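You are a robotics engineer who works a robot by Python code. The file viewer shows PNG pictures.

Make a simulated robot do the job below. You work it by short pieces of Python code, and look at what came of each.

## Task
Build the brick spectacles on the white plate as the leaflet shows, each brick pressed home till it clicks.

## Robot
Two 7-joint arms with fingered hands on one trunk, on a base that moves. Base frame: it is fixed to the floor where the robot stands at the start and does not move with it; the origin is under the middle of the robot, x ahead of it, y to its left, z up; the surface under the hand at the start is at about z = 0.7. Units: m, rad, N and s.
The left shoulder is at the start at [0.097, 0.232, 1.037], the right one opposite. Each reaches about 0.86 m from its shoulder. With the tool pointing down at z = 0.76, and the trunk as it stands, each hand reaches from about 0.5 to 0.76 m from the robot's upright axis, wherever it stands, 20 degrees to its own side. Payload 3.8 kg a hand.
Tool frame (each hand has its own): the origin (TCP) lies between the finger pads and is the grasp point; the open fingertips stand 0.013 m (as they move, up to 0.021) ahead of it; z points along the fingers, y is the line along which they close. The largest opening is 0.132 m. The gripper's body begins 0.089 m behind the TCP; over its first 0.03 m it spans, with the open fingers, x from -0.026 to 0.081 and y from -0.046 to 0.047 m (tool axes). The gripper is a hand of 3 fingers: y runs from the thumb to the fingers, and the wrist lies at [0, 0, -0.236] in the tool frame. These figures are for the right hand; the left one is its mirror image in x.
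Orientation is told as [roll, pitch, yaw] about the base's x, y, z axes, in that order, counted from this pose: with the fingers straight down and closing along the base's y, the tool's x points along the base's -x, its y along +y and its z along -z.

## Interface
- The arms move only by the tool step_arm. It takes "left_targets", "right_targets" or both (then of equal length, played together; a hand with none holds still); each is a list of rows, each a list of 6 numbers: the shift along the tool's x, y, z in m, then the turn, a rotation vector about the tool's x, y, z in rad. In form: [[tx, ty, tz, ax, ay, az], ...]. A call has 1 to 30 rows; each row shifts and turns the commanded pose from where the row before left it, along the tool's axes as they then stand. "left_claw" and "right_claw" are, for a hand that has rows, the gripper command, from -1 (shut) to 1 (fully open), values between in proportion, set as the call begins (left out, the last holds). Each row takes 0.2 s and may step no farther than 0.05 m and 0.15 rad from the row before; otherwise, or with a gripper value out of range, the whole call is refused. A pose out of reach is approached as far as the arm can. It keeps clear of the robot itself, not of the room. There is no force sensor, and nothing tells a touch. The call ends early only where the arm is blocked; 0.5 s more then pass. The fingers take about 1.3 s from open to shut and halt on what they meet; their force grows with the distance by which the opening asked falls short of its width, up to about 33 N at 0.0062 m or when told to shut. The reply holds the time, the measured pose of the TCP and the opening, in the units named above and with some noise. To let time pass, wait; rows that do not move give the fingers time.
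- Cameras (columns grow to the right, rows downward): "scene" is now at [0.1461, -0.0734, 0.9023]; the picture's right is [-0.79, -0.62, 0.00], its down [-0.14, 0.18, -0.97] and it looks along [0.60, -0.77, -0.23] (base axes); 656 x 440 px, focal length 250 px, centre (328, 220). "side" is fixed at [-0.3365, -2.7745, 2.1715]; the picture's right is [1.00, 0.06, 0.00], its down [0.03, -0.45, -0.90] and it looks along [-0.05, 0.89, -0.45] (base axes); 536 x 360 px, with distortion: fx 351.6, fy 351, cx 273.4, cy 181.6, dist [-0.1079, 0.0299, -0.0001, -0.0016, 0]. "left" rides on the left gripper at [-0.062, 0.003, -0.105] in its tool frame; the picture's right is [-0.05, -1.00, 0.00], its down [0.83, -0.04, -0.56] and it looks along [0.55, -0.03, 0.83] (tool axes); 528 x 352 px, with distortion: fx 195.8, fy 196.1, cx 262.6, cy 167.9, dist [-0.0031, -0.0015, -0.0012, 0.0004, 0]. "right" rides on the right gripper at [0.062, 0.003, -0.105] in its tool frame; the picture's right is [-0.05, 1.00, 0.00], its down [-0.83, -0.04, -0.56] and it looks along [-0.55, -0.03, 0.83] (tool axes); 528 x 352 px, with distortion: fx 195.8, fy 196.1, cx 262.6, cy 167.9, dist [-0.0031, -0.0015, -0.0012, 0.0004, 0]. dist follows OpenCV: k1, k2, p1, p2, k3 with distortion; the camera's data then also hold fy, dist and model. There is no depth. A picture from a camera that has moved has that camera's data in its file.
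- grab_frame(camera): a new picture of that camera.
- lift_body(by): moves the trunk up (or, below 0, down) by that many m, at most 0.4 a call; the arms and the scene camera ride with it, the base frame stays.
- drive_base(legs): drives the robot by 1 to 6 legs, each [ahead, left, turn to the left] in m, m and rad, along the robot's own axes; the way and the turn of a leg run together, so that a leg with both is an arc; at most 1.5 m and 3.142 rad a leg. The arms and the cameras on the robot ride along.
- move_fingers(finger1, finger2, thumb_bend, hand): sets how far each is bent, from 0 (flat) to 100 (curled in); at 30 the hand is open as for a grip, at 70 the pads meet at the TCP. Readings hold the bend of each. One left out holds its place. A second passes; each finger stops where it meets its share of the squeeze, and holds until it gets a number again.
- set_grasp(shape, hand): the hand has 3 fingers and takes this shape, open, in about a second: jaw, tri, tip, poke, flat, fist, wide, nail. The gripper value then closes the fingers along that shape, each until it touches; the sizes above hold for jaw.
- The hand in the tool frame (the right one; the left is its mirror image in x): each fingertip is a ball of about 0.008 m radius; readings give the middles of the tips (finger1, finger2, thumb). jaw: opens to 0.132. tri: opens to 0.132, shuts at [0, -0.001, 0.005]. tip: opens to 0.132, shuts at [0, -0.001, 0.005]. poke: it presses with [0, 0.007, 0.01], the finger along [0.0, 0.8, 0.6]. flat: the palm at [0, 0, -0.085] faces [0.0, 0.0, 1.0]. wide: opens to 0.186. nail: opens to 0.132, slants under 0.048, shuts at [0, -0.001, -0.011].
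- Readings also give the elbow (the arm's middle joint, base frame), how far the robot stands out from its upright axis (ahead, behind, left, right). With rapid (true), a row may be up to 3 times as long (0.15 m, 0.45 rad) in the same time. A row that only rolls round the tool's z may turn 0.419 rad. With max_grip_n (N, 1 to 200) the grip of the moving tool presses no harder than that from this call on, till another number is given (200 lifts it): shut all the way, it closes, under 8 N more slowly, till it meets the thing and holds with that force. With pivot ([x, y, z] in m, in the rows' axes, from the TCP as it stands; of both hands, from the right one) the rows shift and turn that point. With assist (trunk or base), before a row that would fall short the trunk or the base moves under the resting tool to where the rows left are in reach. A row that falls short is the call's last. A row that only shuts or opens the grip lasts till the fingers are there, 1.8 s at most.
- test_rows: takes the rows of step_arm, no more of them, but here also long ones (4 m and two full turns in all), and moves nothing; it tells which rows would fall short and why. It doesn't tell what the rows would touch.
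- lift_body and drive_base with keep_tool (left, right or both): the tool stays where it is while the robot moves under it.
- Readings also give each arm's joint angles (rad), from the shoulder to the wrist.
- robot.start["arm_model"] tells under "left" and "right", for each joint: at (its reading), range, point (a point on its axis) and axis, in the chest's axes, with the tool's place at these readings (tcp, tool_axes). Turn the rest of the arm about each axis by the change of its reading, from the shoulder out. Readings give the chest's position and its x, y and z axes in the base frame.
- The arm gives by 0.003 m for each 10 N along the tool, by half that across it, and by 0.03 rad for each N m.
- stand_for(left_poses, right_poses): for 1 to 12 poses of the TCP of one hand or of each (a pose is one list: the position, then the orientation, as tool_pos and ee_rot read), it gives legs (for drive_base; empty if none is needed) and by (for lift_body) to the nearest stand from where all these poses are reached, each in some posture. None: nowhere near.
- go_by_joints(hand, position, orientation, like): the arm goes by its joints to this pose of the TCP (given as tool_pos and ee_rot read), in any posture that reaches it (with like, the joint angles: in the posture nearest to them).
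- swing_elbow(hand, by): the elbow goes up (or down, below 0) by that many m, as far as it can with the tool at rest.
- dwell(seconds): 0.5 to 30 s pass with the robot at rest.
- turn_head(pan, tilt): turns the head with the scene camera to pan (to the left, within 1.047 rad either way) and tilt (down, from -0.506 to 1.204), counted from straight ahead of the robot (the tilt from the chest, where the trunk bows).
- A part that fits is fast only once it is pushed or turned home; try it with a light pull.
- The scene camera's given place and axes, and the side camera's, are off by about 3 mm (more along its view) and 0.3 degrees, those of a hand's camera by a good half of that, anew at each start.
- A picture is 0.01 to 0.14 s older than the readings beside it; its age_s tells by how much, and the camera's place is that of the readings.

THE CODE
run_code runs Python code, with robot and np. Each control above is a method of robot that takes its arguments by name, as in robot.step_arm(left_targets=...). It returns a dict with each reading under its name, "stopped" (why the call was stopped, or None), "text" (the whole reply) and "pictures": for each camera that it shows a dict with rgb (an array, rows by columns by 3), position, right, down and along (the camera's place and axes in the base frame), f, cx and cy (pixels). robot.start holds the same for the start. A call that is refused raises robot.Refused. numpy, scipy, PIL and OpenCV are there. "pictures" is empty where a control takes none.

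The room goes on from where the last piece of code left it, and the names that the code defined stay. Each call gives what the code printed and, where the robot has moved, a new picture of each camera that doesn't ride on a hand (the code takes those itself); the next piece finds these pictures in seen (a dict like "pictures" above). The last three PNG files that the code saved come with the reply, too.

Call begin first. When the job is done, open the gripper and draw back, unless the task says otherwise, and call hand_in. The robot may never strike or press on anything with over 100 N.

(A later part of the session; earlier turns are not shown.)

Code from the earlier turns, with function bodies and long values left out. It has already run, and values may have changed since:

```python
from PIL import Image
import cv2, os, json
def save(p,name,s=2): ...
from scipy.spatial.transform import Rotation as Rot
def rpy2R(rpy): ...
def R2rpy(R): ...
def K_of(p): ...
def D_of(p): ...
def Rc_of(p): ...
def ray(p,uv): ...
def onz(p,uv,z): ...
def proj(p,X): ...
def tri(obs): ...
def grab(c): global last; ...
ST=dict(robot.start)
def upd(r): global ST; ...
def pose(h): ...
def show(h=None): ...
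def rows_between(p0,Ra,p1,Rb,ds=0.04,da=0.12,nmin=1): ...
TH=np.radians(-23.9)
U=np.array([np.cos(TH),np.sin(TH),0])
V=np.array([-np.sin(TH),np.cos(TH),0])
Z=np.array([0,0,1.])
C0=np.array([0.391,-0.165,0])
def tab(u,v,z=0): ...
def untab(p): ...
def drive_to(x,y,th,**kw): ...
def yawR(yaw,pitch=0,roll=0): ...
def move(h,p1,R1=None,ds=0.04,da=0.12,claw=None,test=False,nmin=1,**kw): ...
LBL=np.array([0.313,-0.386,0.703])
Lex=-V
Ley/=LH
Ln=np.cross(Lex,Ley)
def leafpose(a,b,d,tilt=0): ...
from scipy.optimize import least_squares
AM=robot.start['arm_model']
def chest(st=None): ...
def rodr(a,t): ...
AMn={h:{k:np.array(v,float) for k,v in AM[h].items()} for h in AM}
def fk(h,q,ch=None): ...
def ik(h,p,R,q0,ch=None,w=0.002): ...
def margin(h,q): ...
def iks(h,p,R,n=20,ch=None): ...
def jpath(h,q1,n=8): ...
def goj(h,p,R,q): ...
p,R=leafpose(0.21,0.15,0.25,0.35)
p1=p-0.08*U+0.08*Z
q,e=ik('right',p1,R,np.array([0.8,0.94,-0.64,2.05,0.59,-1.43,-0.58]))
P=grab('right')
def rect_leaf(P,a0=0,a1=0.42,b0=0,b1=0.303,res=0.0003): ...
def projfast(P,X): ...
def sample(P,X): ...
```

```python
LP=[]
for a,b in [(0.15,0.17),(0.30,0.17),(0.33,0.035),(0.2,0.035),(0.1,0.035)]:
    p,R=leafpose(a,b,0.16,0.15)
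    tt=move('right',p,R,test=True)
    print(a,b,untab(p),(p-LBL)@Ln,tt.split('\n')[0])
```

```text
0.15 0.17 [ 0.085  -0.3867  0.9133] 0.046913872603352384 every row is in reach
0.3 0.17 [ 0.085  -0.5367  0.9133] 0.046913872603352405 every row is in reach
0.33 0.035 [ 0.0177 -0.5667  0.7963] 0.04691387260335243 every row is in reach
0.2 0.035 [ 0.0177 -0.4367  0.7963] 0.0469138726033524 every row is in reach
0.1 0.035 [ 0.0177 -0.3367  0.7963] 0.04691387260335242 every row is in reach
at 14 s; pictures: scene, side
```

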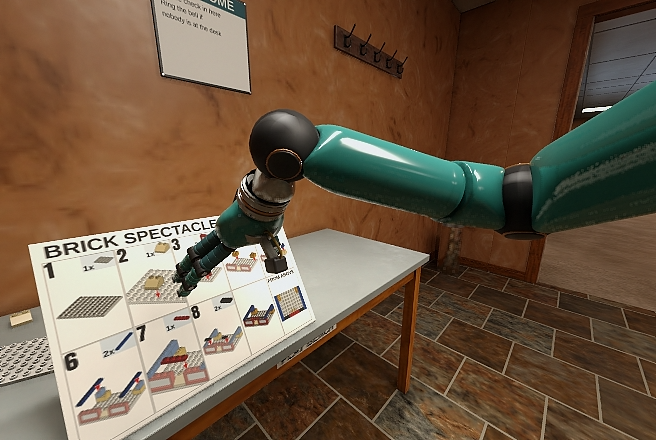

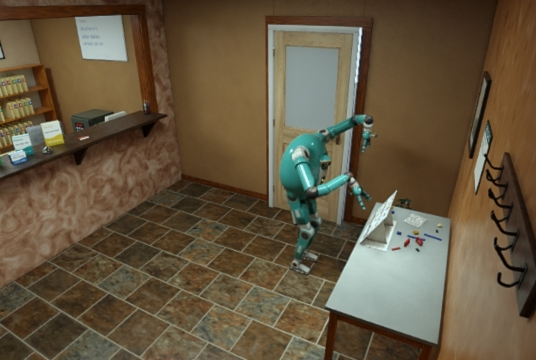

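```python
def grabavg(c,n=3):
    Ps=[grab(c) for i in range(n)]
    P=dict(Ps[-1]); P['rgb']=np.clip(np.mean([q['rgb'].astype(float) for q in Ps],0)+0.5,0,255).astype(np.uint8)
    for k in ['position','right','down','along']: P[k]=np.mean([q[k] for q in Ps],0)
    P['all']=Ps
    return P
for i,(a,b) in enumerate([(0.16,0.19),(0.32,0.19)]):
    p,R=leafpose(a,b,0.16,0.15); move('right',p,R,ds=0.02); show('right')
    P=grabavg('right'); LP.append(P); print([q['position'] for q in P['all']],[q['along'] for q in P['all']])
    Image.fromarray(rect_leaf(P,a-0.1,a+0.1,0.15,0.29,0.00015)).save(f'leaf{i}.png')
```

```text
right [0.319, -0.5646, 0.9311] [-0.005, -0.902, -0.412] w 0.1319 el [-0.1169, -0.6108, 1.0237] q [0.96, 0.719, -0.719, 1.714, 0.346, -1.25, -0.607]
t 15.6 base [-0.2007, -0.1412, -0.416] chest [-0.2095, -0.1389, 1.1776] trunk [-0.474, 0.008]
[array([ 0.21  , -0.5151,  0.9478]), array([ 0.21  , -0.5151,  0.9478]), array([ 0.21  , -0.5151,  0.9478])] [array([ 0.9   , -0.4279, -0.083 ]), array([ 0.9   , -0.4279, -0.083 ]), array([ 0.9   , -0.4279, -0.083 ])]
right [0.2523, -0.7112, 0.9295] [0.005, -0.896, -0.417] w 0.1319 el [-0.2132, -0.6678, 1.0598] q [0.791, 1.047, -0.585, 1.682, 0.623, -0.955, -0.801]
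t 17.9 base [-0.2007, -0.1412, -0.416] chest [-0.2097, -0.1391, 1.1776] trunk [-0.474, 0.008]
[array([ 0.1427, -0.662 ,  0.9475]), array([ 0.1427, -0.662 ,  0.9475]), array([ 0.1427, -0.662 ,  0.9475])] [array([ 0.9008, -0.4253, -0.0874]), array([ 0.9008, -0.4253, -0.0874]), array([ 0.9008, -0.4253, -0.0874])]
at 18 s; pictures: scene, side, leaf0.png, leaf1.png
```

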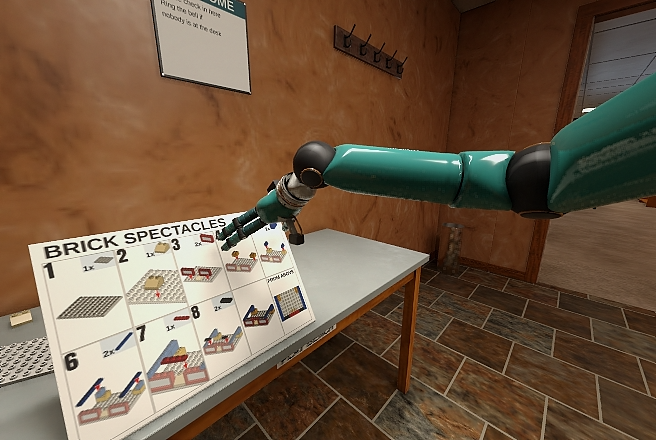

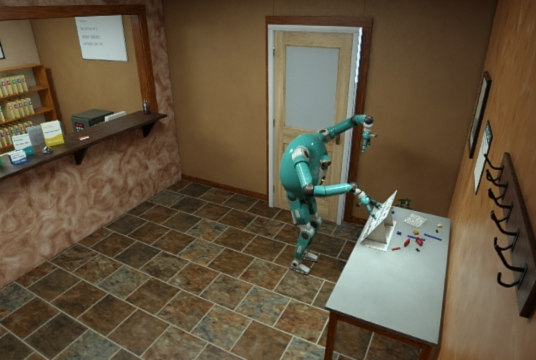

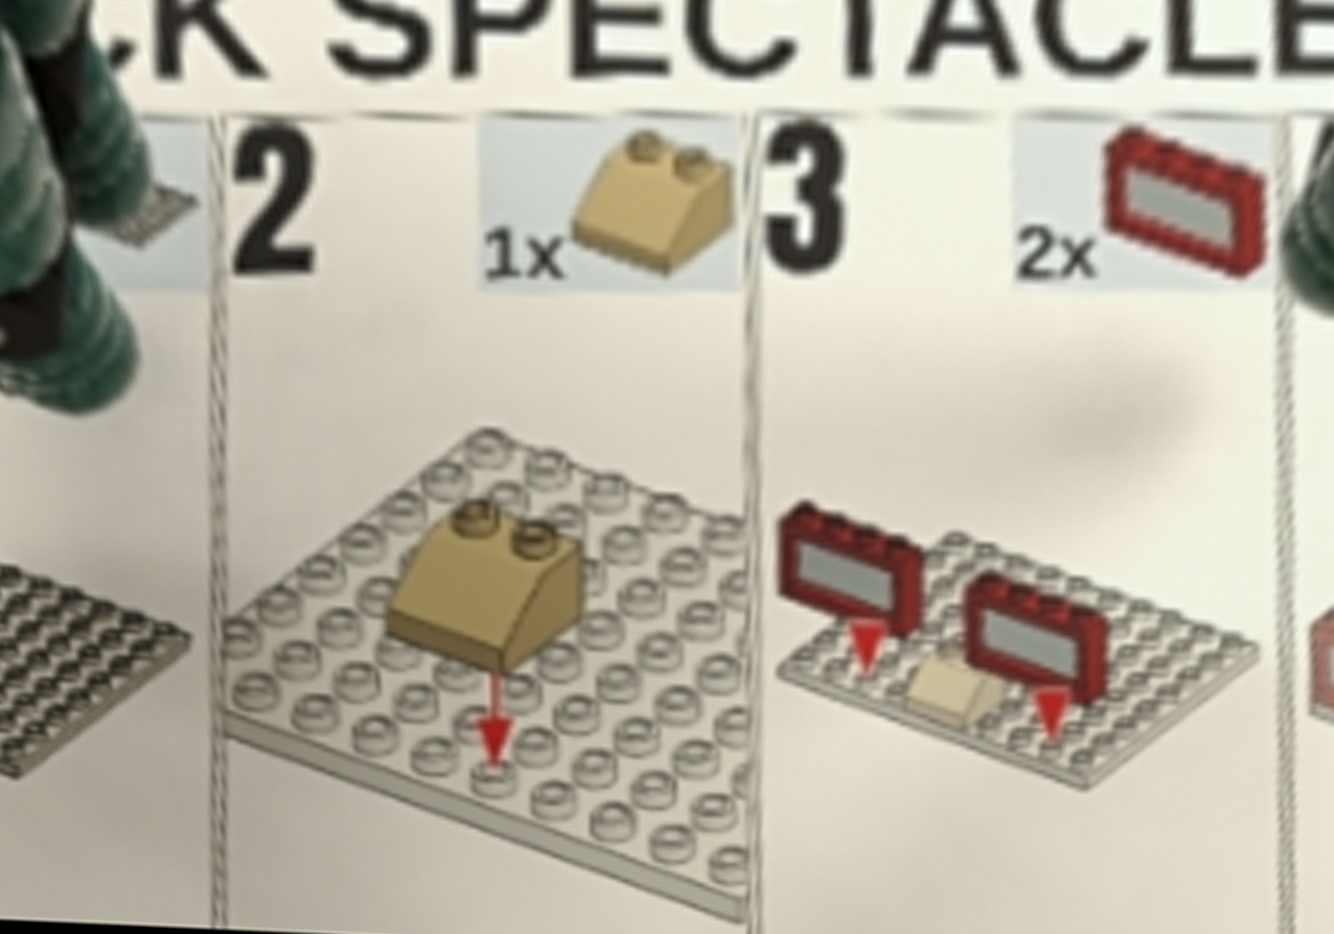

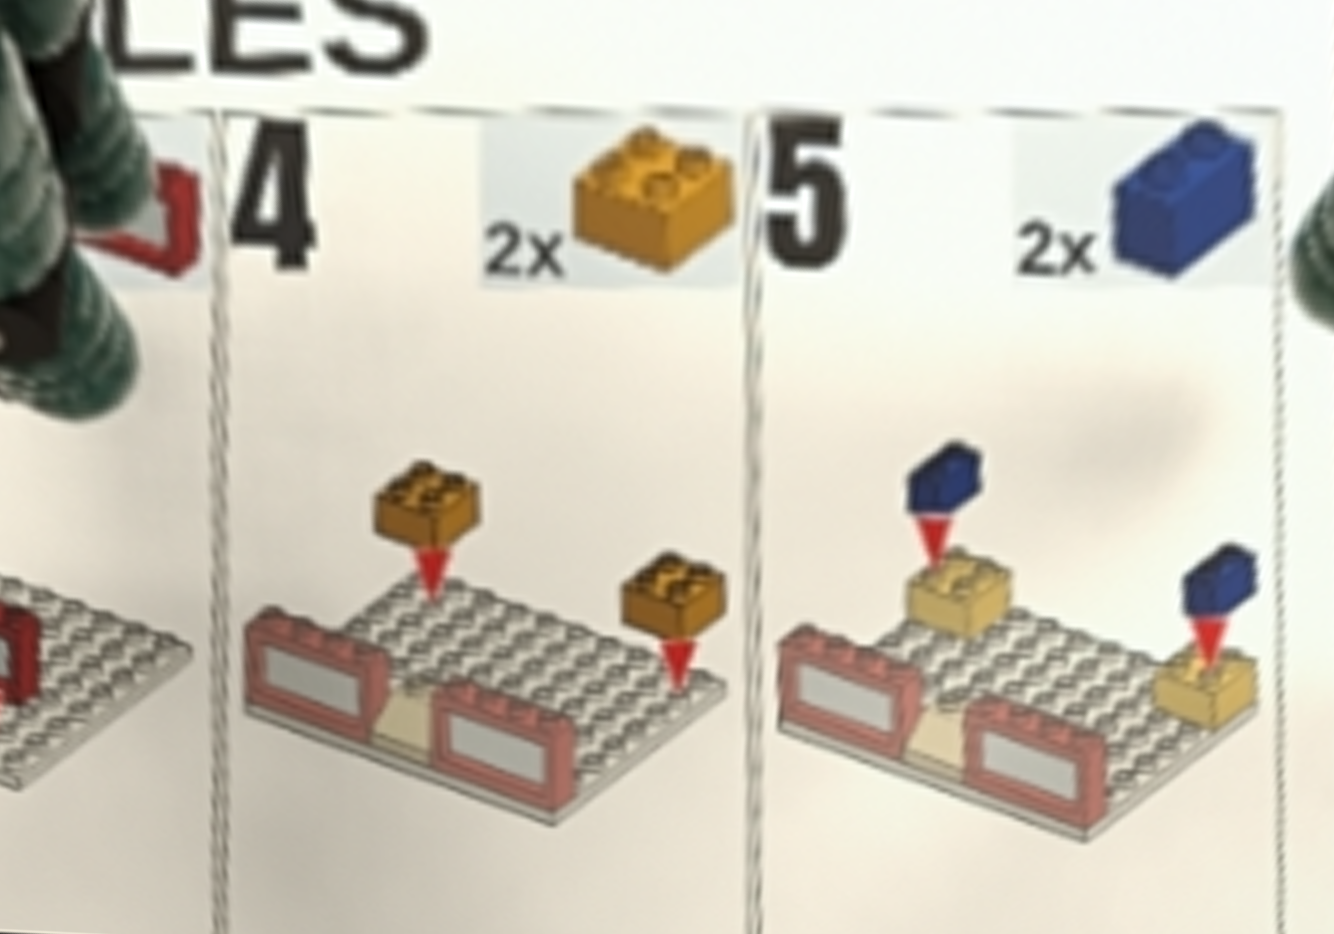

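```python
print([np.abs(q['rgb'].astype(float)-P['all'][0]['rgb']).mean() for q in P['all']])
for i,(a,b) in enumerate([(0.33,0.05),(0.21,0.05),(0.09,0.05)]):
    p,R=leafpose(a,b,0.16,0.15); move('right',p,R,ds=0.02); show('right')
    P=grab('right'); LP.append(P)
    Image.fromarray(rect_leaf(P,a-0.1,a+0.1,0.005,0.15,0.00015)).save(f'leaf{i}.png')
```

```text
[np.float64(0.0), np.float64(9.035823433195592), np.float64(12.20634254476584)]
right [0.1827, -0.6953, 0.8116] [-0.004, -0.902, -0.411] w 0.1319 el [-0.2815, -0.6458, 1.0047] q [0.475, 1.004, -0.579, 1.754, 0.321, -0.778, -0.651]
t 19.6 base [-0.2007, -0.1412, -0.416] chest [-0.2098, -0.1391, 1.1776] trunk [-0.474, 0.008]
right [0.2333, -0.5834, 0.8071] [-0.005, -0.903, -0.418] w 0.1319 el [-0.2166, -0.6053, 0.9535] q [0.578, 0.733, -0.667, 1.803, 0.105, -1.056, -0.576]
t 21.5 base [-0.2007, -0.1412, -0.416] chest [-0.2097, -0.139, 1.1776] trunk [-0.474, 0.008]
right [0.2837, -0.4737, 0.811] [0.002, -0.894, -0.418] w 0.1319 el [-0.1495, -0.5395, 0.9324] q [0.702, 0.466, -0.771, 1.721, -0.04, -1.234, -0.531]
t 23.1 base [-0.2007, -0.1412, -0.416] chest [-0.2096, -0.1388, 1.1776] trunk [-0.474, 0.008]
at 23 s; pictures: scene, side, leaf0.png, leaf1.png, leaf2.png
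```

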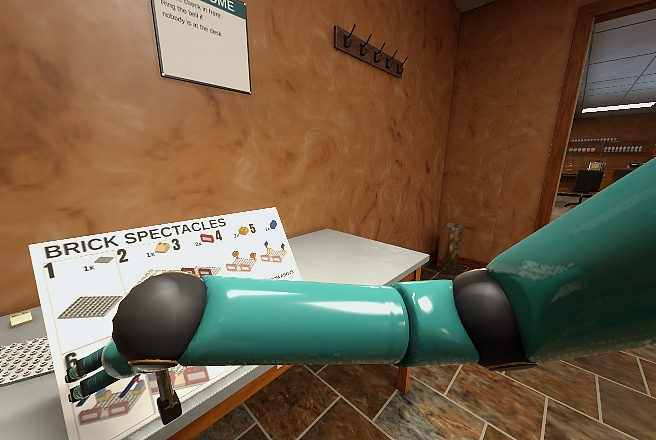

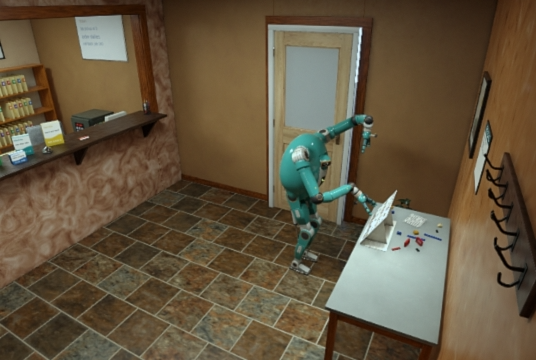

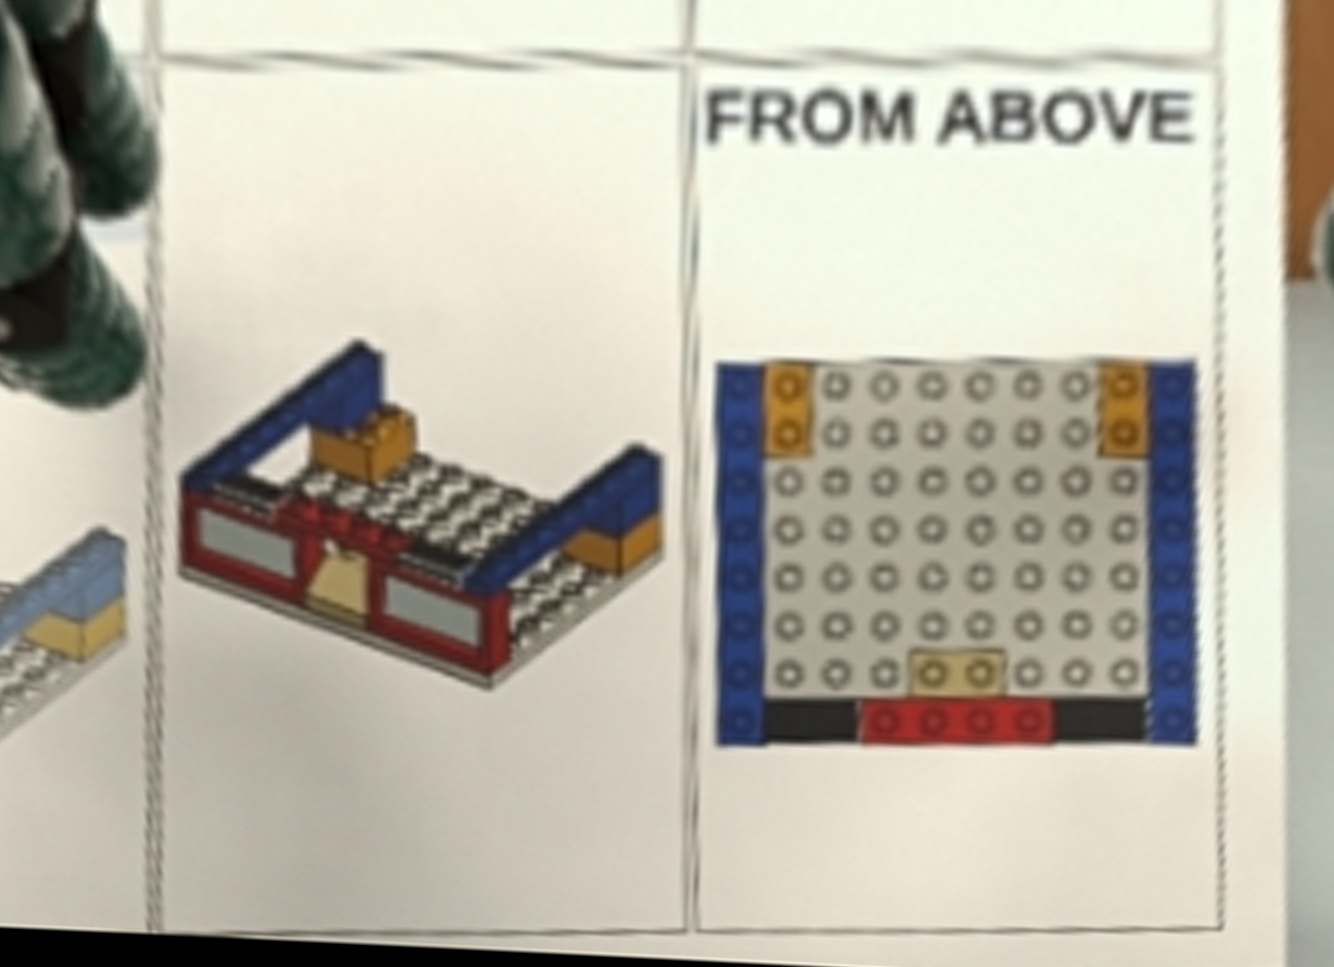

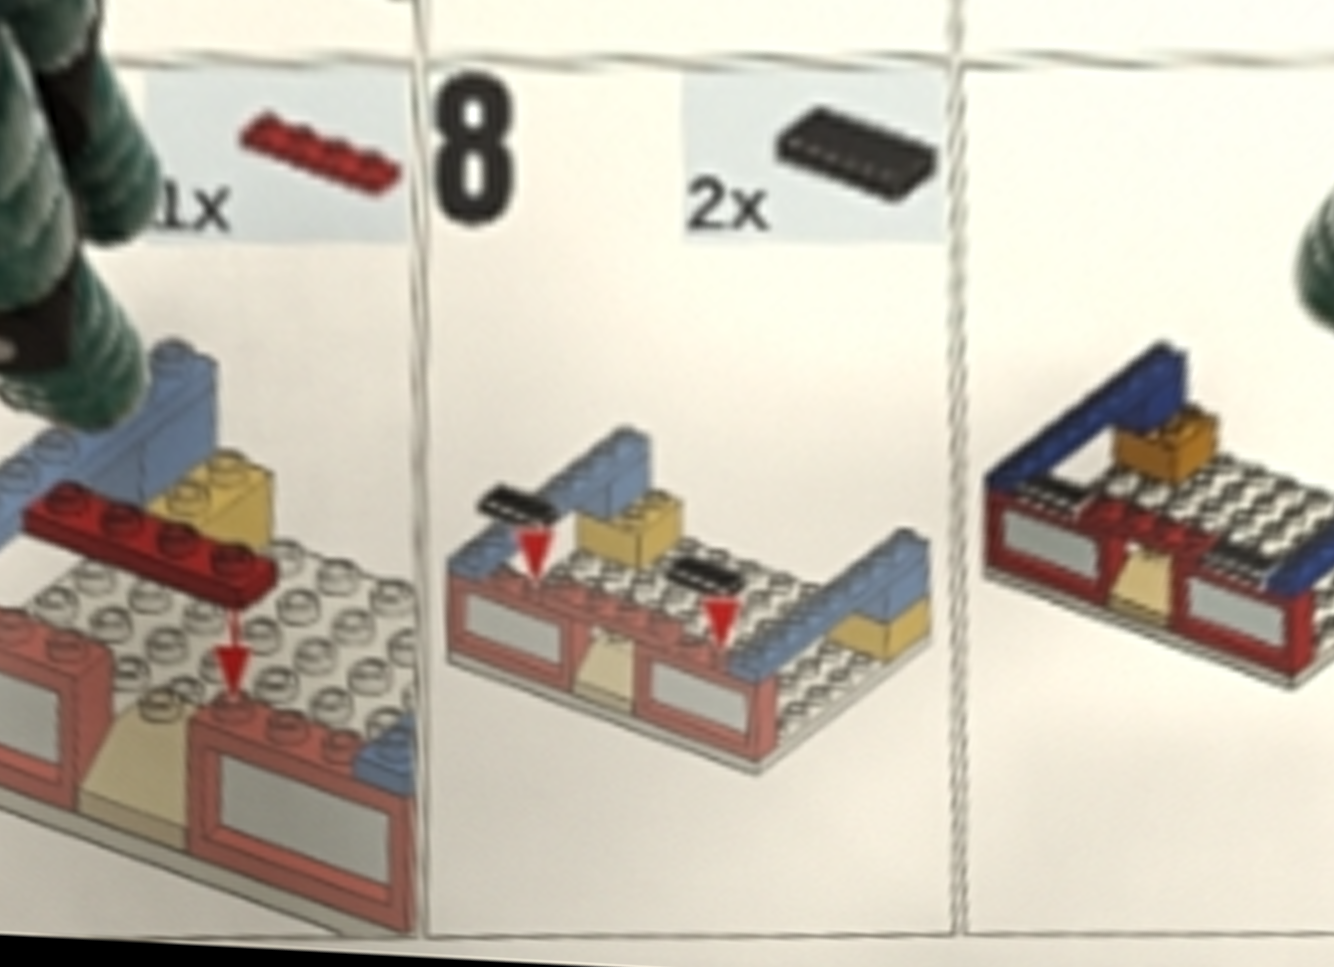

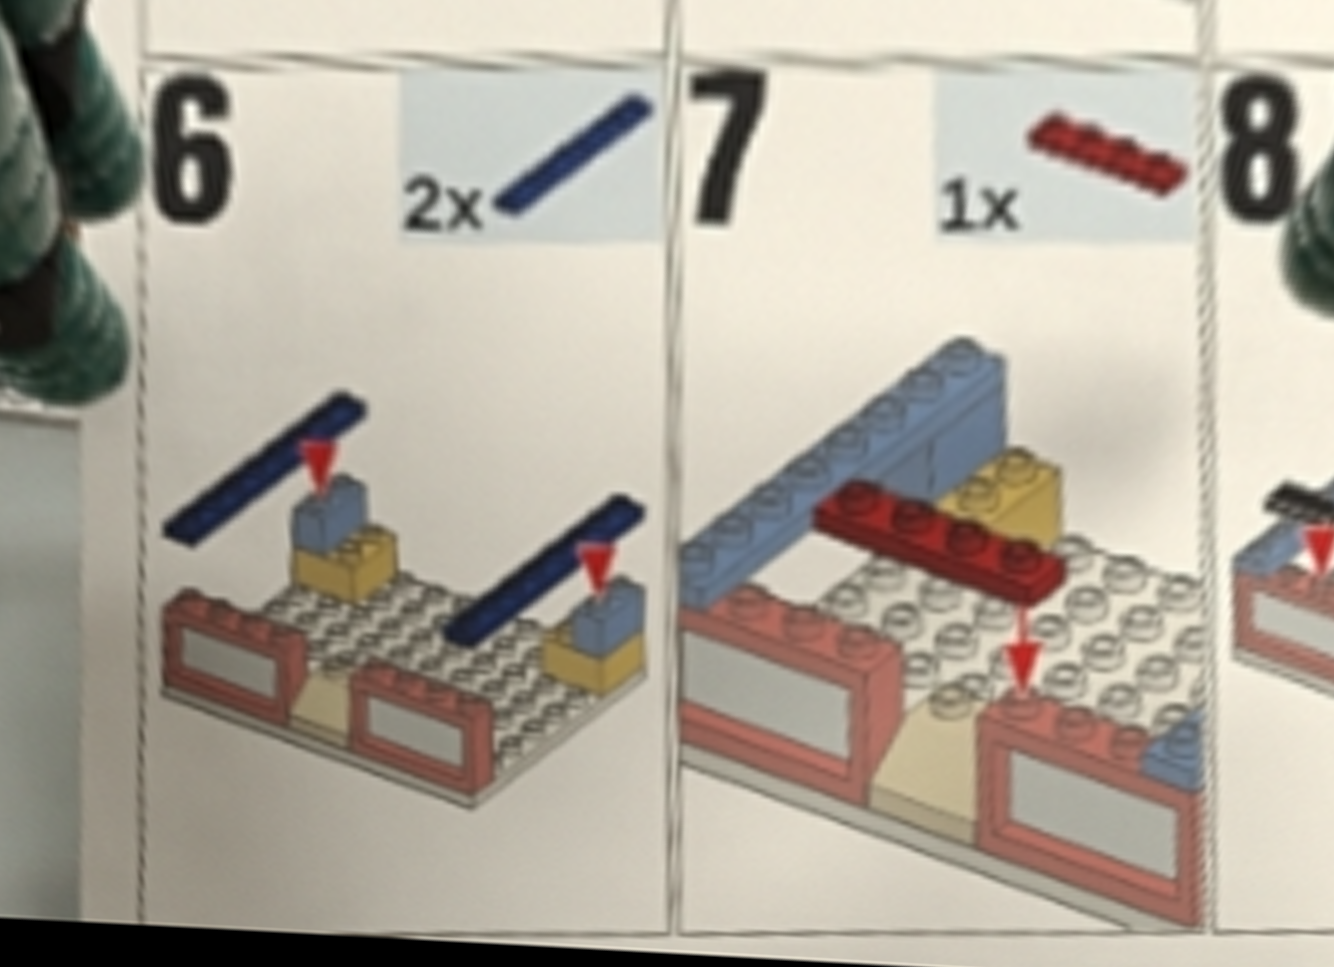

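```python
p,R=pose('right')
move('right',p+0.08*Ln+0.05*Z); show('right')
Rd=yawR(TH)
print(move('right',tab(0.0,-0.45,1.1),Rd,test=True))
for q in iks('right',tab(0.0,-0.45,1.1),Rd): print(q,round(margin('right',q),2),untab(fk('right',q)[2][3]))
```

```text
right [0.22, -0.4462, 0.8994] [0.005, -0.893, -0.416] w 0.1319 el [-0.1608, -0.5565, 0.9346] q [0.688, 0.518, -0.724, 2.126, 0.01, -1.592, -0.567]
t 24.2 base [-0.2007, -0.1412, -0.416] chest [-0.2099, -0.139, 1.1776] trunk [-0.474, 0.008]
every row is in reach
right fingertips at the last pose, as now bent (base frame): [[0.227, -0.503, 1.096], [0.249, -0.512, 1.096], [0.177, -0.643, 1.097]]
[ 2.1149  1.0042 -1.8202  1.2627 -1.0463  1.504   2.157 ] 0.5 [-0.2625 -0.5935  1.3414]
[ 2.1888 -0.151   1.9599  1.2607  1.3571  1.7259  0.9119] 0.25 [-0.2494 -0.2934  1.2841]
[ 2.1875 -0.1516  1.9571  1.2612 -1.7828 -1.7278 -2.2304] 0.25 [-0.2493 -0.2934  1.2837]
[ 1.7926  0.9916 -1.228   1.261   1.7468 -1.7741 -0.8866] 0.23 [-0.2435 -0.6111  1.2713]
[ 1.6543  0.9298 -0.9523  1.2569 -1.5693  1.916   2.268 ] 0.09 [-0.2338 -0.6071  1.2356]
[ 1.9487 -0.19    1.5167  1.2635  1.6634  1.975   0.896 ] 0.03 [-0.2329 -0.3014  1.2217]
[ 1.9273 -0.1885  1.4776  1.2639 -1.4506 -1.9971 -2.2435] 0.01 [-0.2315 -0.3033  1.2166]
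[ 1.589   0.8818 -0.8063  1.2534  1.468  -1.9971 -0.8787] 0.01 [-0.2284 -0.6012  1.2161]
[ 1.589   0.8818 -0.8062  1.2534  1.468  -1.9971 -0.8787] 0.01 [-0.2284 -0.6012  1.2161]
[ 1.9268 -0.1884  1.4769  1.2633  1.6919  1.9971  0.8986] 0.01 [-0.2314 -0.3033  1.2164]
[ 1.9268 -0.1885  1.4769  1.2634  1.6919  1.9971  0.8986] 0.01 [-0.2314 -0.3033  1.2164]
[ 1.589   0.8818 -0.8063  1.2534  1.468  -1.9971 -0.8787] 0.01 [-0.2284 -0.6012  1.2161]
at 24 s; pictures: scene, side
```

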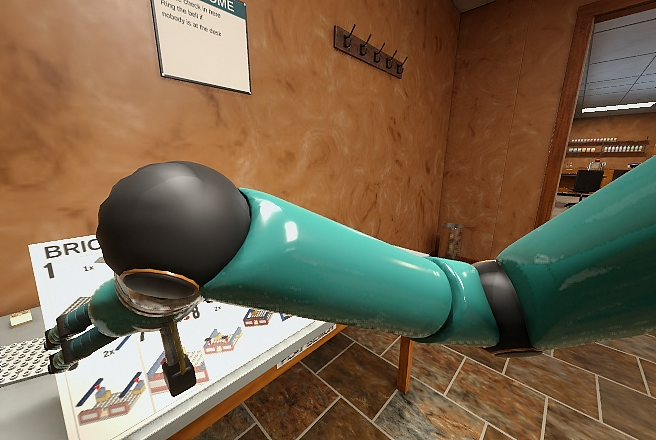

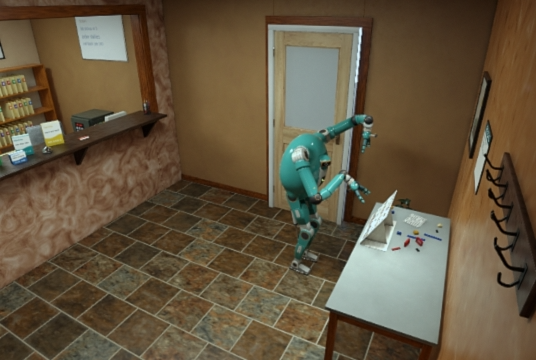

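```python
move('right',tab(0.0,-0.45,1.12),Rd); show('right')
t=tab(-0.28,-0.16)
r=drive_to(t[0],t[1],TH); show(); print(ST['stands out'])
upd(robot.turn_head(pan=-0.1,tilt=0.6))
P=grab('right'); save(P,'right.png'); P=grab('left'); save(P,'left.png')
```

```text
right [0.2101, -0.5742, 1.1192] [-0.002, 0.006, -0.425] w 0.1319 el [-0.0599, -0.6181, 1.2279] q [1.644, 0.876, -0.82, 1.21, 1.487, -2.025, -0.883]
t 26.3 base [-0.2007, -0.1412, -0.416] chest [-0.2092, -0.139, 1.1773] trunk [-0.474, 0.008]
left [0.5219, -0.1653, 1.1596] [0.001, -0.002, -0.422] w 0.1319 el [0.4727, 0.1193, 1.3095] q [1.888, 1.292, -1.136, 1.869, -1.134, 1.822, -0.492]
right [0.4767, -0.6354, 1.1203] [-0.003, 0.002, -0.429] w 0.1319 el [0.2086, -0.6754, 1.2305] q [1.641, 0.876, -0.819, 1.215, 1.482, -2.023, -0.88]
t 28.8 base [0.0694, -0.2027, -0.413] chest [0.0591, -0.1982, 1.1771] trunk [-0.473, 0.008]
[0.602, 0.28, 0.522, 0.453]
at 30 s; pictures: scene, side, right.png, left.png
```

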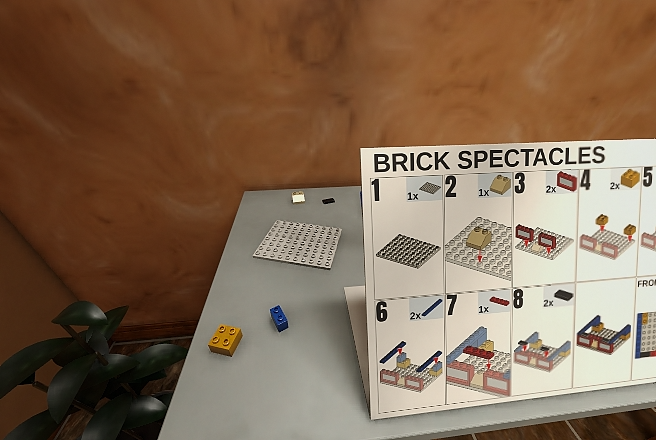

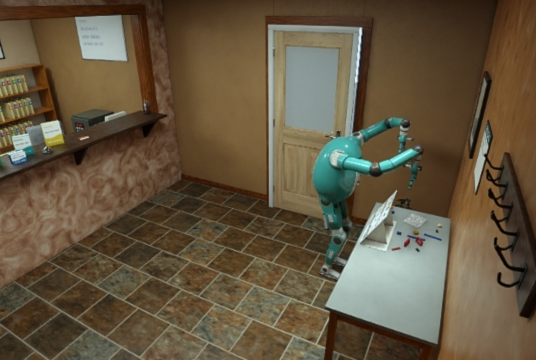

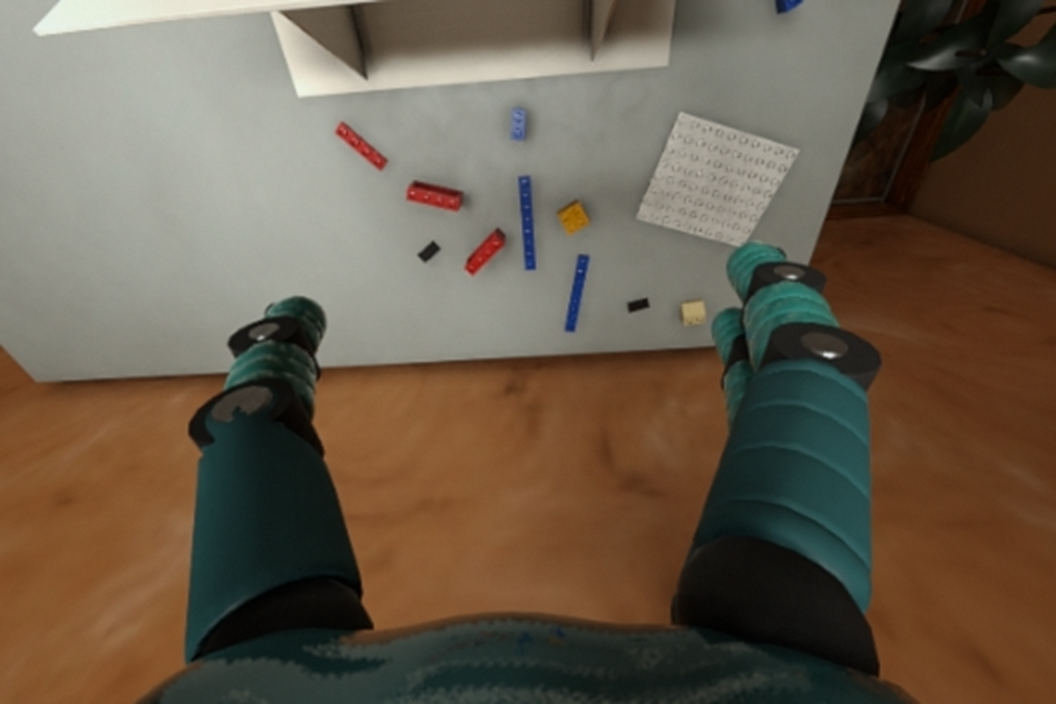

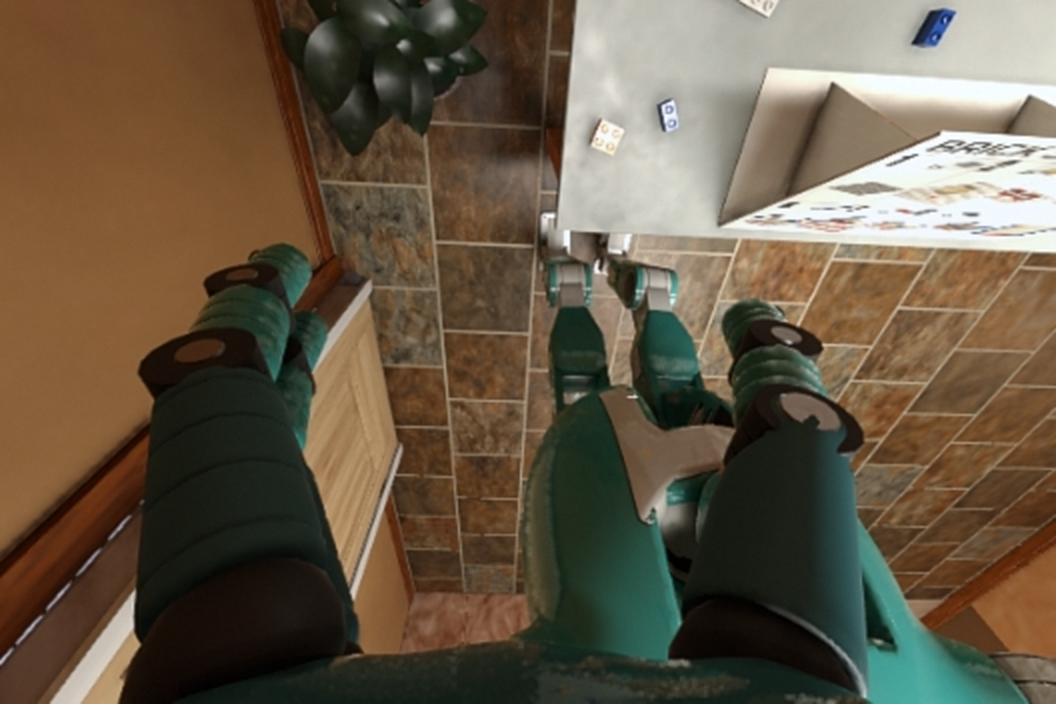

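```python
from PIL import ImageDraw
def ortho(P,u0,u1,v0,v1,z,res,grid=0.05,frame=None):
    # image: up = +u, right = -v
    us=np.arange(u1,u0,-res); vs=np.arange(v1,v0,-res); Vv,Uu=np.meshgrid(vs,us)
    X=C0+Uu[...,None]*U+Vv[...,None]*V+z*Z
    im=Image.fromarray(sample(P,X)); d=ImageDraw.Draw(im)
    if grid:
        for u in np.arange(np.ceil(u0/grid)*grid,u1,grid):
            y=(u1-u)/res; d.line([(0,y),(12,y)],fill=(255,0,255)); d.text((14,y-5),'%.3f'%u,fill=(255,0,255))
            for v in np.arange(np.ceil(v0/grid)*grid,v1,grid):
                x=(v1-v)/res; d.line([(x-3,y),(x+3,y)],fill=(255,0,255)); d.line([(x,y-3),(x,y+3)],fill=(255,0,255))
        for v in np.arange(np.ceil(v0/grid)*grid,v1,grid):
            x=(v1-v)/res; d.text((x-12,2),'%.3f'%v,fill=(255,0,255))
    return im
PO=grab('right')
ortho(PO,0.1,0.62,-0.75,0.03,0.703,0.0005).save('map.png')
```

```text
at 30 s; pictures: map.png
```

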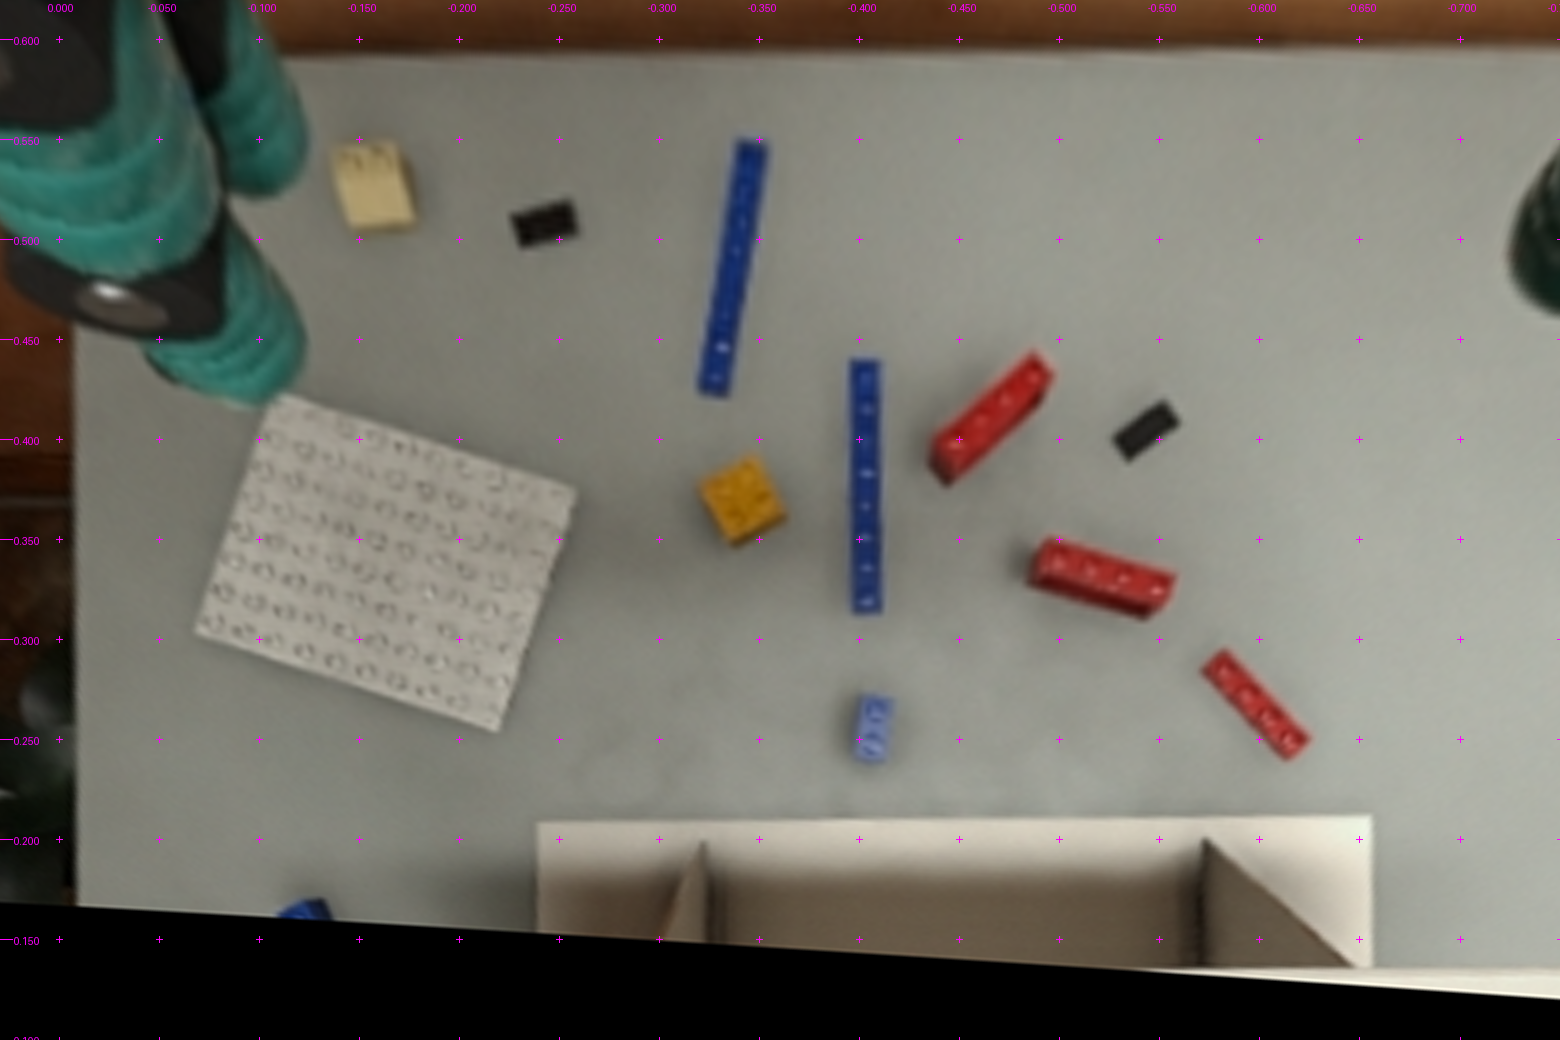

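```python
def claw(h,c,n=1,**kw):
    return upd(robot.step_arm(**{h+'_targets':[[0,0,0,0,0,0]]*n,h+'_claw':float(c)},**kw))
FT={}
for sh in ['jaw','tri','tip','nail']:
    upd(robot.set_grasp(shape=sh,hand='right'))
    for c in [0.0,-0.3,-0.5,-0.65,-0.75,-0.85,-1]:
        r=claw('right',c); upd(robot.dwell(seconds=0.5))
        print(sh,c,ST['right_width'],ST['right_bend'],ST['right_fingertips'])
        if c==-0.75: FT[sh]=grab('right')
Image.fromarray(np.vstack([np.hstack([FT['jaw']['rgb'],FT['tri']['rgb']]),np.hstack([FT['tip']['rgb'],FT['nail']['rgb']])])).resize((1584,1056),Image.LANCZOS).save('shapes.png')
print(r['text'])
```

```text
jaw 0.0 0.0659 [50.0, 50.0, 50.0] [[0.012, 0.0409, 0.0051], [-0.0124, 0.0411, 0.0043], [-0.0003, -0.0419, 0.0041]]
jaw -0.3 0.0461 [56.0, 56.0, 56.0] [[0.0128, 0.0317, 0.0055], [-0.0121, 0.031, 0.0044], [-0.0003, -0.0325, 0.0045]]
jaw -0.5 0.0324 [60.0, 60.0, 60.0] [[0.0116, 0.0235, 0.0047], [-0.0117, 0.0242, 0.0053], [-0.0004, -0.0264, 0.0038]]
jaw -0.65 0.0233 [63.0, 63.0, 63.0] [[0.0115, 0.0191, 0.0043], [-0.0117, 0.0187, 0.0043], [0.0008, -0.0199, 0.0045]]
jaw -0.75 0.0155 [65.0, 65.0, 65.0] [[0.012, 0.0156, 0.0049], [-0.0122, 0.0157, 0.0049], [0.0005, -0.0168, 0.0039]]
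jaw -0.85 0.0101 [67.0, 67.0, 67.0] [[0.0113, 0.0119, 0.005], [-0.0124, 0.013, 0.0051], [-0.0003, -0.0139, 0.004]]
jaw -1 0.0001 [74.0, 74.0, 73.0] [[0.0114, -0.0002, 0.0019], [-0.012, -0.0002, 0.0014], [-0.0001, 0.003, 0.0001]]
tri 0.0 0.0655 [50.0, 50.0, 50.0] [[0.013, 0.04, 0.0051], [-0.0122, 0.0397, 0.0048], [-0.0006, -0.0423, 0.0039]]
tri -0.3 0.0464 [56.0, 56.0, 55.0] [[0.0113, 0.0303, 0.0052], [-0.0131, 0.0309, 0.0053], [0.0003, -0.0316, 0.0038]]
tri -0.5 0.033 [60.0, 60.0, 60.0] [[0.0122, 0.0235, 0.0046], [-0.0117, 0.024, 0.0049], [0.001, -0.0259, 0.0042]]
tri -0.65 0.0224 [63.0, 63.0, 63.0] [[0.0118, 0.0194, 0.0056], [-0.0124, 0.0183, 0.0046], [-0.0004, -0.0214, 0.0037]]
tri -0.75 0.0168 [65.0, 65.0, 65.0] [[0.0126, 0.0155, 0.0048], [-0.0117, 0.0161, 0.005], [-0.0002, -0.0173, 0.0037]]
tri -0.85 0.0082 [67.0, 67.0, 68.0] [[0.0122, 0.0129, 0.0055], [-0.0114, 0.0132, 0.0057], [0.0, -0.0127, 0.0038]]
tri -1 0.0 [74.0, 74.0, 75.0] [[0.0127, -0.0001, 0.0021], [-0.0116, -0.0002, 0.0018], [0.0002, 0.0011, -0.0003]]
tip 0.0 0.0662 [50.0, 50.0, 50.0] [[0.0116, 0.041, 0.005], [-0.0124, 0.0408, 0.0054], [0.0002, -0.0436, 0.0042]]
tip -0.3 0.0458 [56.0, 56.0, 57.0] [[0.0122, 0.0316, 0.0046], [-0.0122, 0.031, 0.0045], [0.0001, -0.0322, 0.0034]]
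tip -0.5 0.0332 [60.0, 60.0, 60.0] [[0.012, 0.0251, 0.0059], [-0.012, 0.0252, 0.0048], [-0.0007, -0.0264, 0.0038]]
tip -0.65 0.0235 [63.0, 63.0, 63.0] [[0.0119, 0.0185, 0.0057], [-0.012, 0.0195, 0.0048], [-0.0012, -0.0196, 0.0038]]
tip -0.75 0.0167 [65.0, 65.0, 64.0] [[0.013, 0.0157, 0.0052], [-0.0116, 0.0159, 0.0051], [0.0001, -0.0166, 0.0035]]
tip -0.85 0.0108 [67.0, 67.0, 67.0] [[0.0118, 0.0126, 0.0044], [-0.012, 0.0123, 0.0047], [-0.0006, -0.0122, 0.0038]]
tip -1 0.0 [74.0, 74.0, 74.0] [[0.0125, -0.0005, 0.0018], [-0.0122, 0.0003, 0.0018], [0.0002, 0.0019, 0.0006]]
nail 0.0 0.0656 [51.0, 51.0, 44.0] [[0.0124, 0.0411, 0.0012], [-0.0112, 0.0408, 0.0018], [0.0005, -0.0417, 0.0]]
nail -0.3 0.0447 [60.0, 60.0, 42.0] [[0.0126, 0.0307, -0.0115], [-0.0127, 0.0311, -0.0112], [0.0001, -0.0313, -0.0118]]
nail -0.5 0.0305 [65.0, 65.0, 47.0] [[0.0122, 0.0243, -0.0108], [-0.0124, 0.0246, -0.0103], [-0.0006, -0.0264, -0.0121]]
nail -0.65 0.0221 [69.0, 69.0, 52.0] [[0.0118, 0.02, -0.011], [-0.0115, 0.0193, -0.0103], [-0.0003, -0.0201, -0.0119]]
nail -0.75 0.0164 [71.0, 71.0, 55.0] [[0.0125, 0.0157, -0.011], [-0.0118, 0.0159, -0.011], [0.0001, -0.017, -0.0118]]
nail -0.85 0.0094 [72.0, 72.0, 57.0] [[0.0122, 0.0127, -0.0113], [-0.0117, 0.0123, -0.0103], [0.0003, -0.014, -0.0118]]
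nail -1 0.0 [78.0, 78.0, 88.0] [[0.0117, 0.0013, -0.0127], [-0.0123, 0.0008, -0.0121], [-0.0006, -0.0024, -0.0155]]
t: 80.7
left_tool_pos: [0.522, -0.1655, 1.1595]
left_ee_rot: [0.001, -0.002, -0.422]
left_width: 0.1319
left_shape: jaw
left_bend: [30.0, 30.0, 30.0]
left_fingertips: [[-0.0113, 0.0737, 0.0049], [0.0119, 0.0737, 0.0055], [0.0005, -0.0755, 0.003]]
left_joint angles: [1.888, 1.293, -1.138, 1.869, -1.134, 1.822, -0.492]
left_elbow: [0.4731, 0.1187, 1.3095]
right_tool_pos: [0.4773, -0.636, 1.1195]
right_ee_rot: [-0.003, 0.003, -0.429]
right_width: 0.0
right_shape: nail
right_bend: [77.0, 77.0, 89.0]
right_fingertips: [[0.0125, 0.0027, -0.0119], [-0.0125, 0.0032, -0.0118], [-0.0005, -0.0053, -0.0137]]
right_joint angles: [1.641, 0.876, -0.819, 1.215, 1.482, -2.023, -0.88]
right_elbow: [0.2126, -0.6777, 1.2265]
right joints allow a turn about the tool's z of: [3.84, -2.094]
trunk travel left (down, up): [-0.473, 0.008]
robot x, y, heading: [0.0695, -0.2027, -0.413]
stands out: [0.603, 0.28, 0.522, 0.452]
chest position: [0.0616, -0.1971, 1.178]
chest axes: [[0.9008, -0.4029, -0.1617], [0.4083, 0.9129, 0.0], [0.1476, -0.066, 0.9868]]
head pan, tilt: [-0.099, 0.6]
at 82 s; pictures: scene, side, shapes.png
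```

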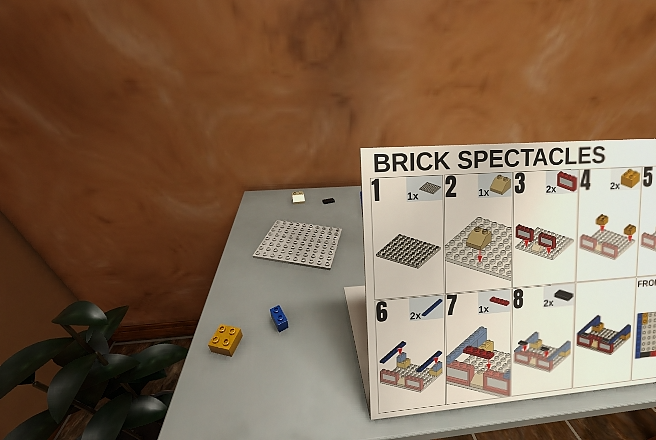

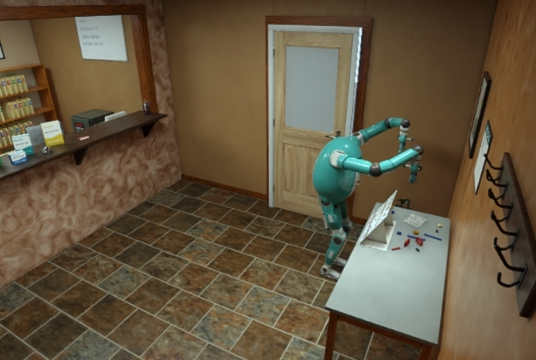

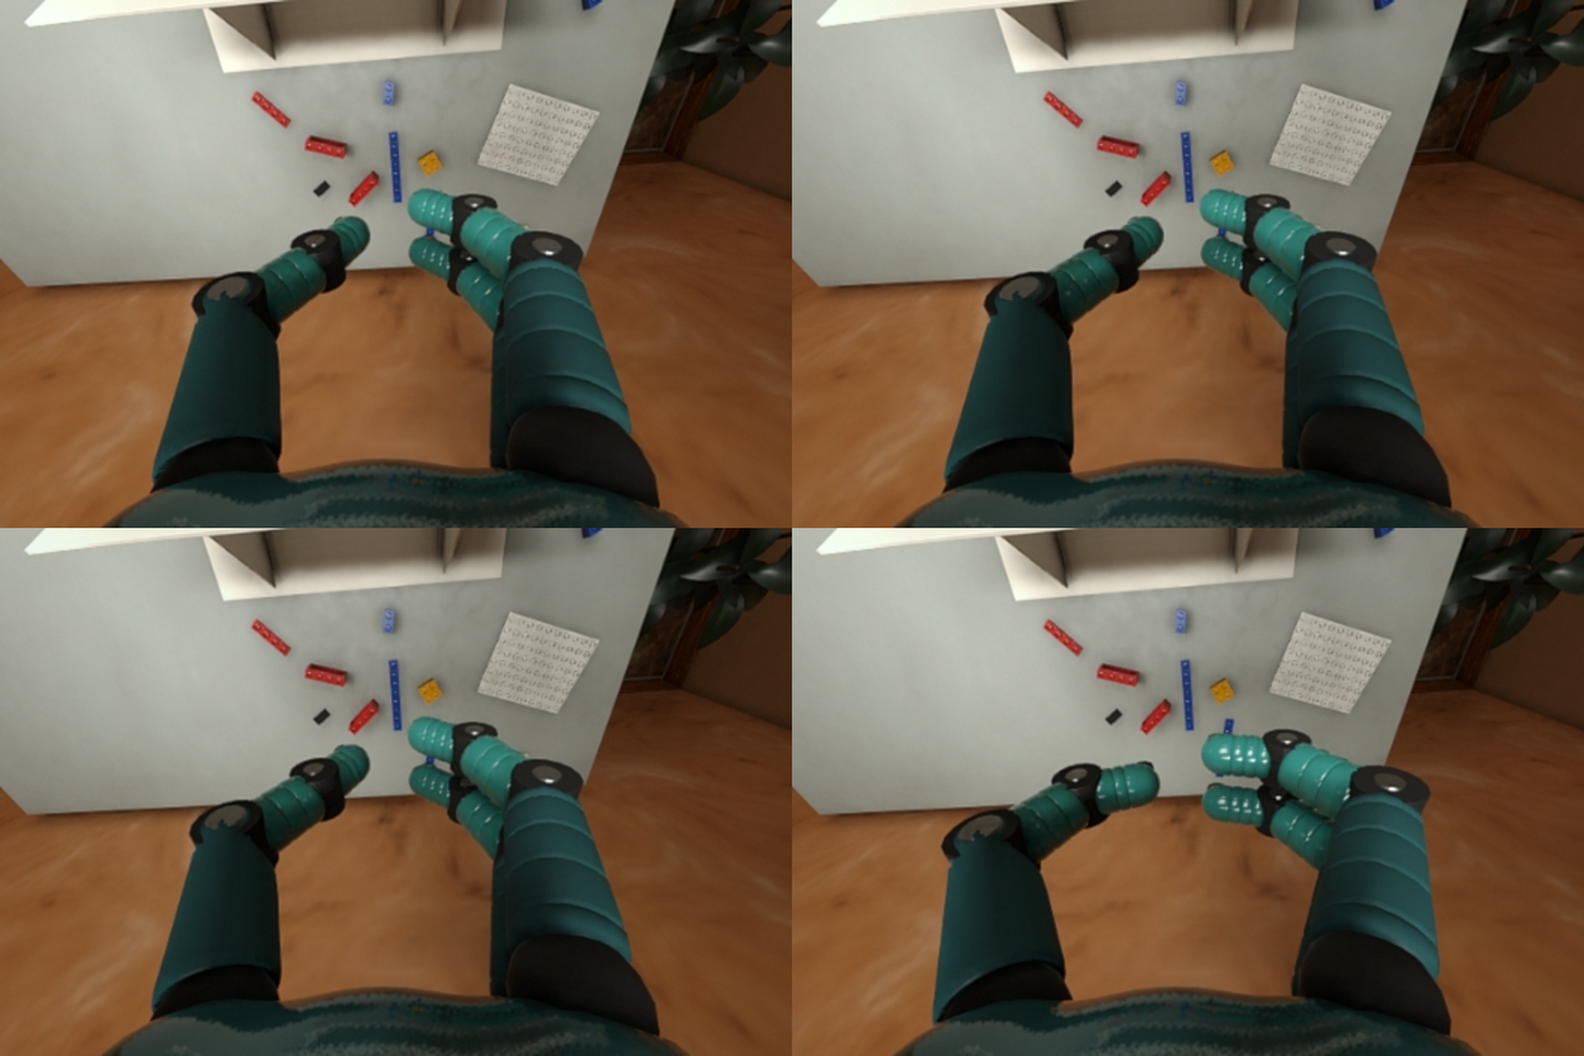

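```python
S=grab('scene'); print(untab(S['position']))
claw('right',-0.75)
print(move('right',tab(0.06,-0.2,1.06),Rd,test=True))
r=move('right',tab(0.06,-0.2,1.06),Rd); show('right')
upd(robot.turn_head(pan=-0.2,tilt=-0.15))
def crop(P,X,half=60,s=6):
    c=proj(P,X)[0]; x0=int(round(c[0]))-half; y0=int(round(c[1]))-half
    M=np.array([[s,0,-(x0*s)+(s-1)/2],[0,s,-(y0*s)+(s-1)/2]],float)
    return cv2.warpAffine(P['rgb'],M,(2*half*s,2*half*s),flags=cv2.INTER_CUBIC),M
S=grab('scene'); a,_=crop(S,pose('right')[0]+0.02*Z,70,5)
upd(robot.set_grasp(shape='jaw',hand='right')); claw('right',-0.75)
S2=grab('scene'); b,_=crop(S2,pose('right')[0]+0.02*Z,70,5)
Image.fromarray(np.hstack([a,b])).save('fing.png'); print(untab(S['position']))
```

```text
[-0.083  -0.1738  1.0501]
every row is in reach
right fingertips at the last pose, as now bent (base frame): [[0.361, -0.352, 1.071], [0.383, -0.362, 1.071], [0.359, -0.387, 1.072]]
right [0.3664, -0.3709, 1.0603] [-0.002, -0.004, -0.419] w 0.016 el [0.2399, -0.6402, 1.2658] q [1.826, 0.787, -1.161, 2.019, 1.836, -1.644, 0.077]
t 86.9 base [0.0695, -0.2027, -0.413] chest [0.0614, -0.1968, 1.1783] trunk [-0.473, 0.008]
[-0.0827 -0.1831  1.1057]
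at 92 s; pictures: scene, side, fing.png
```

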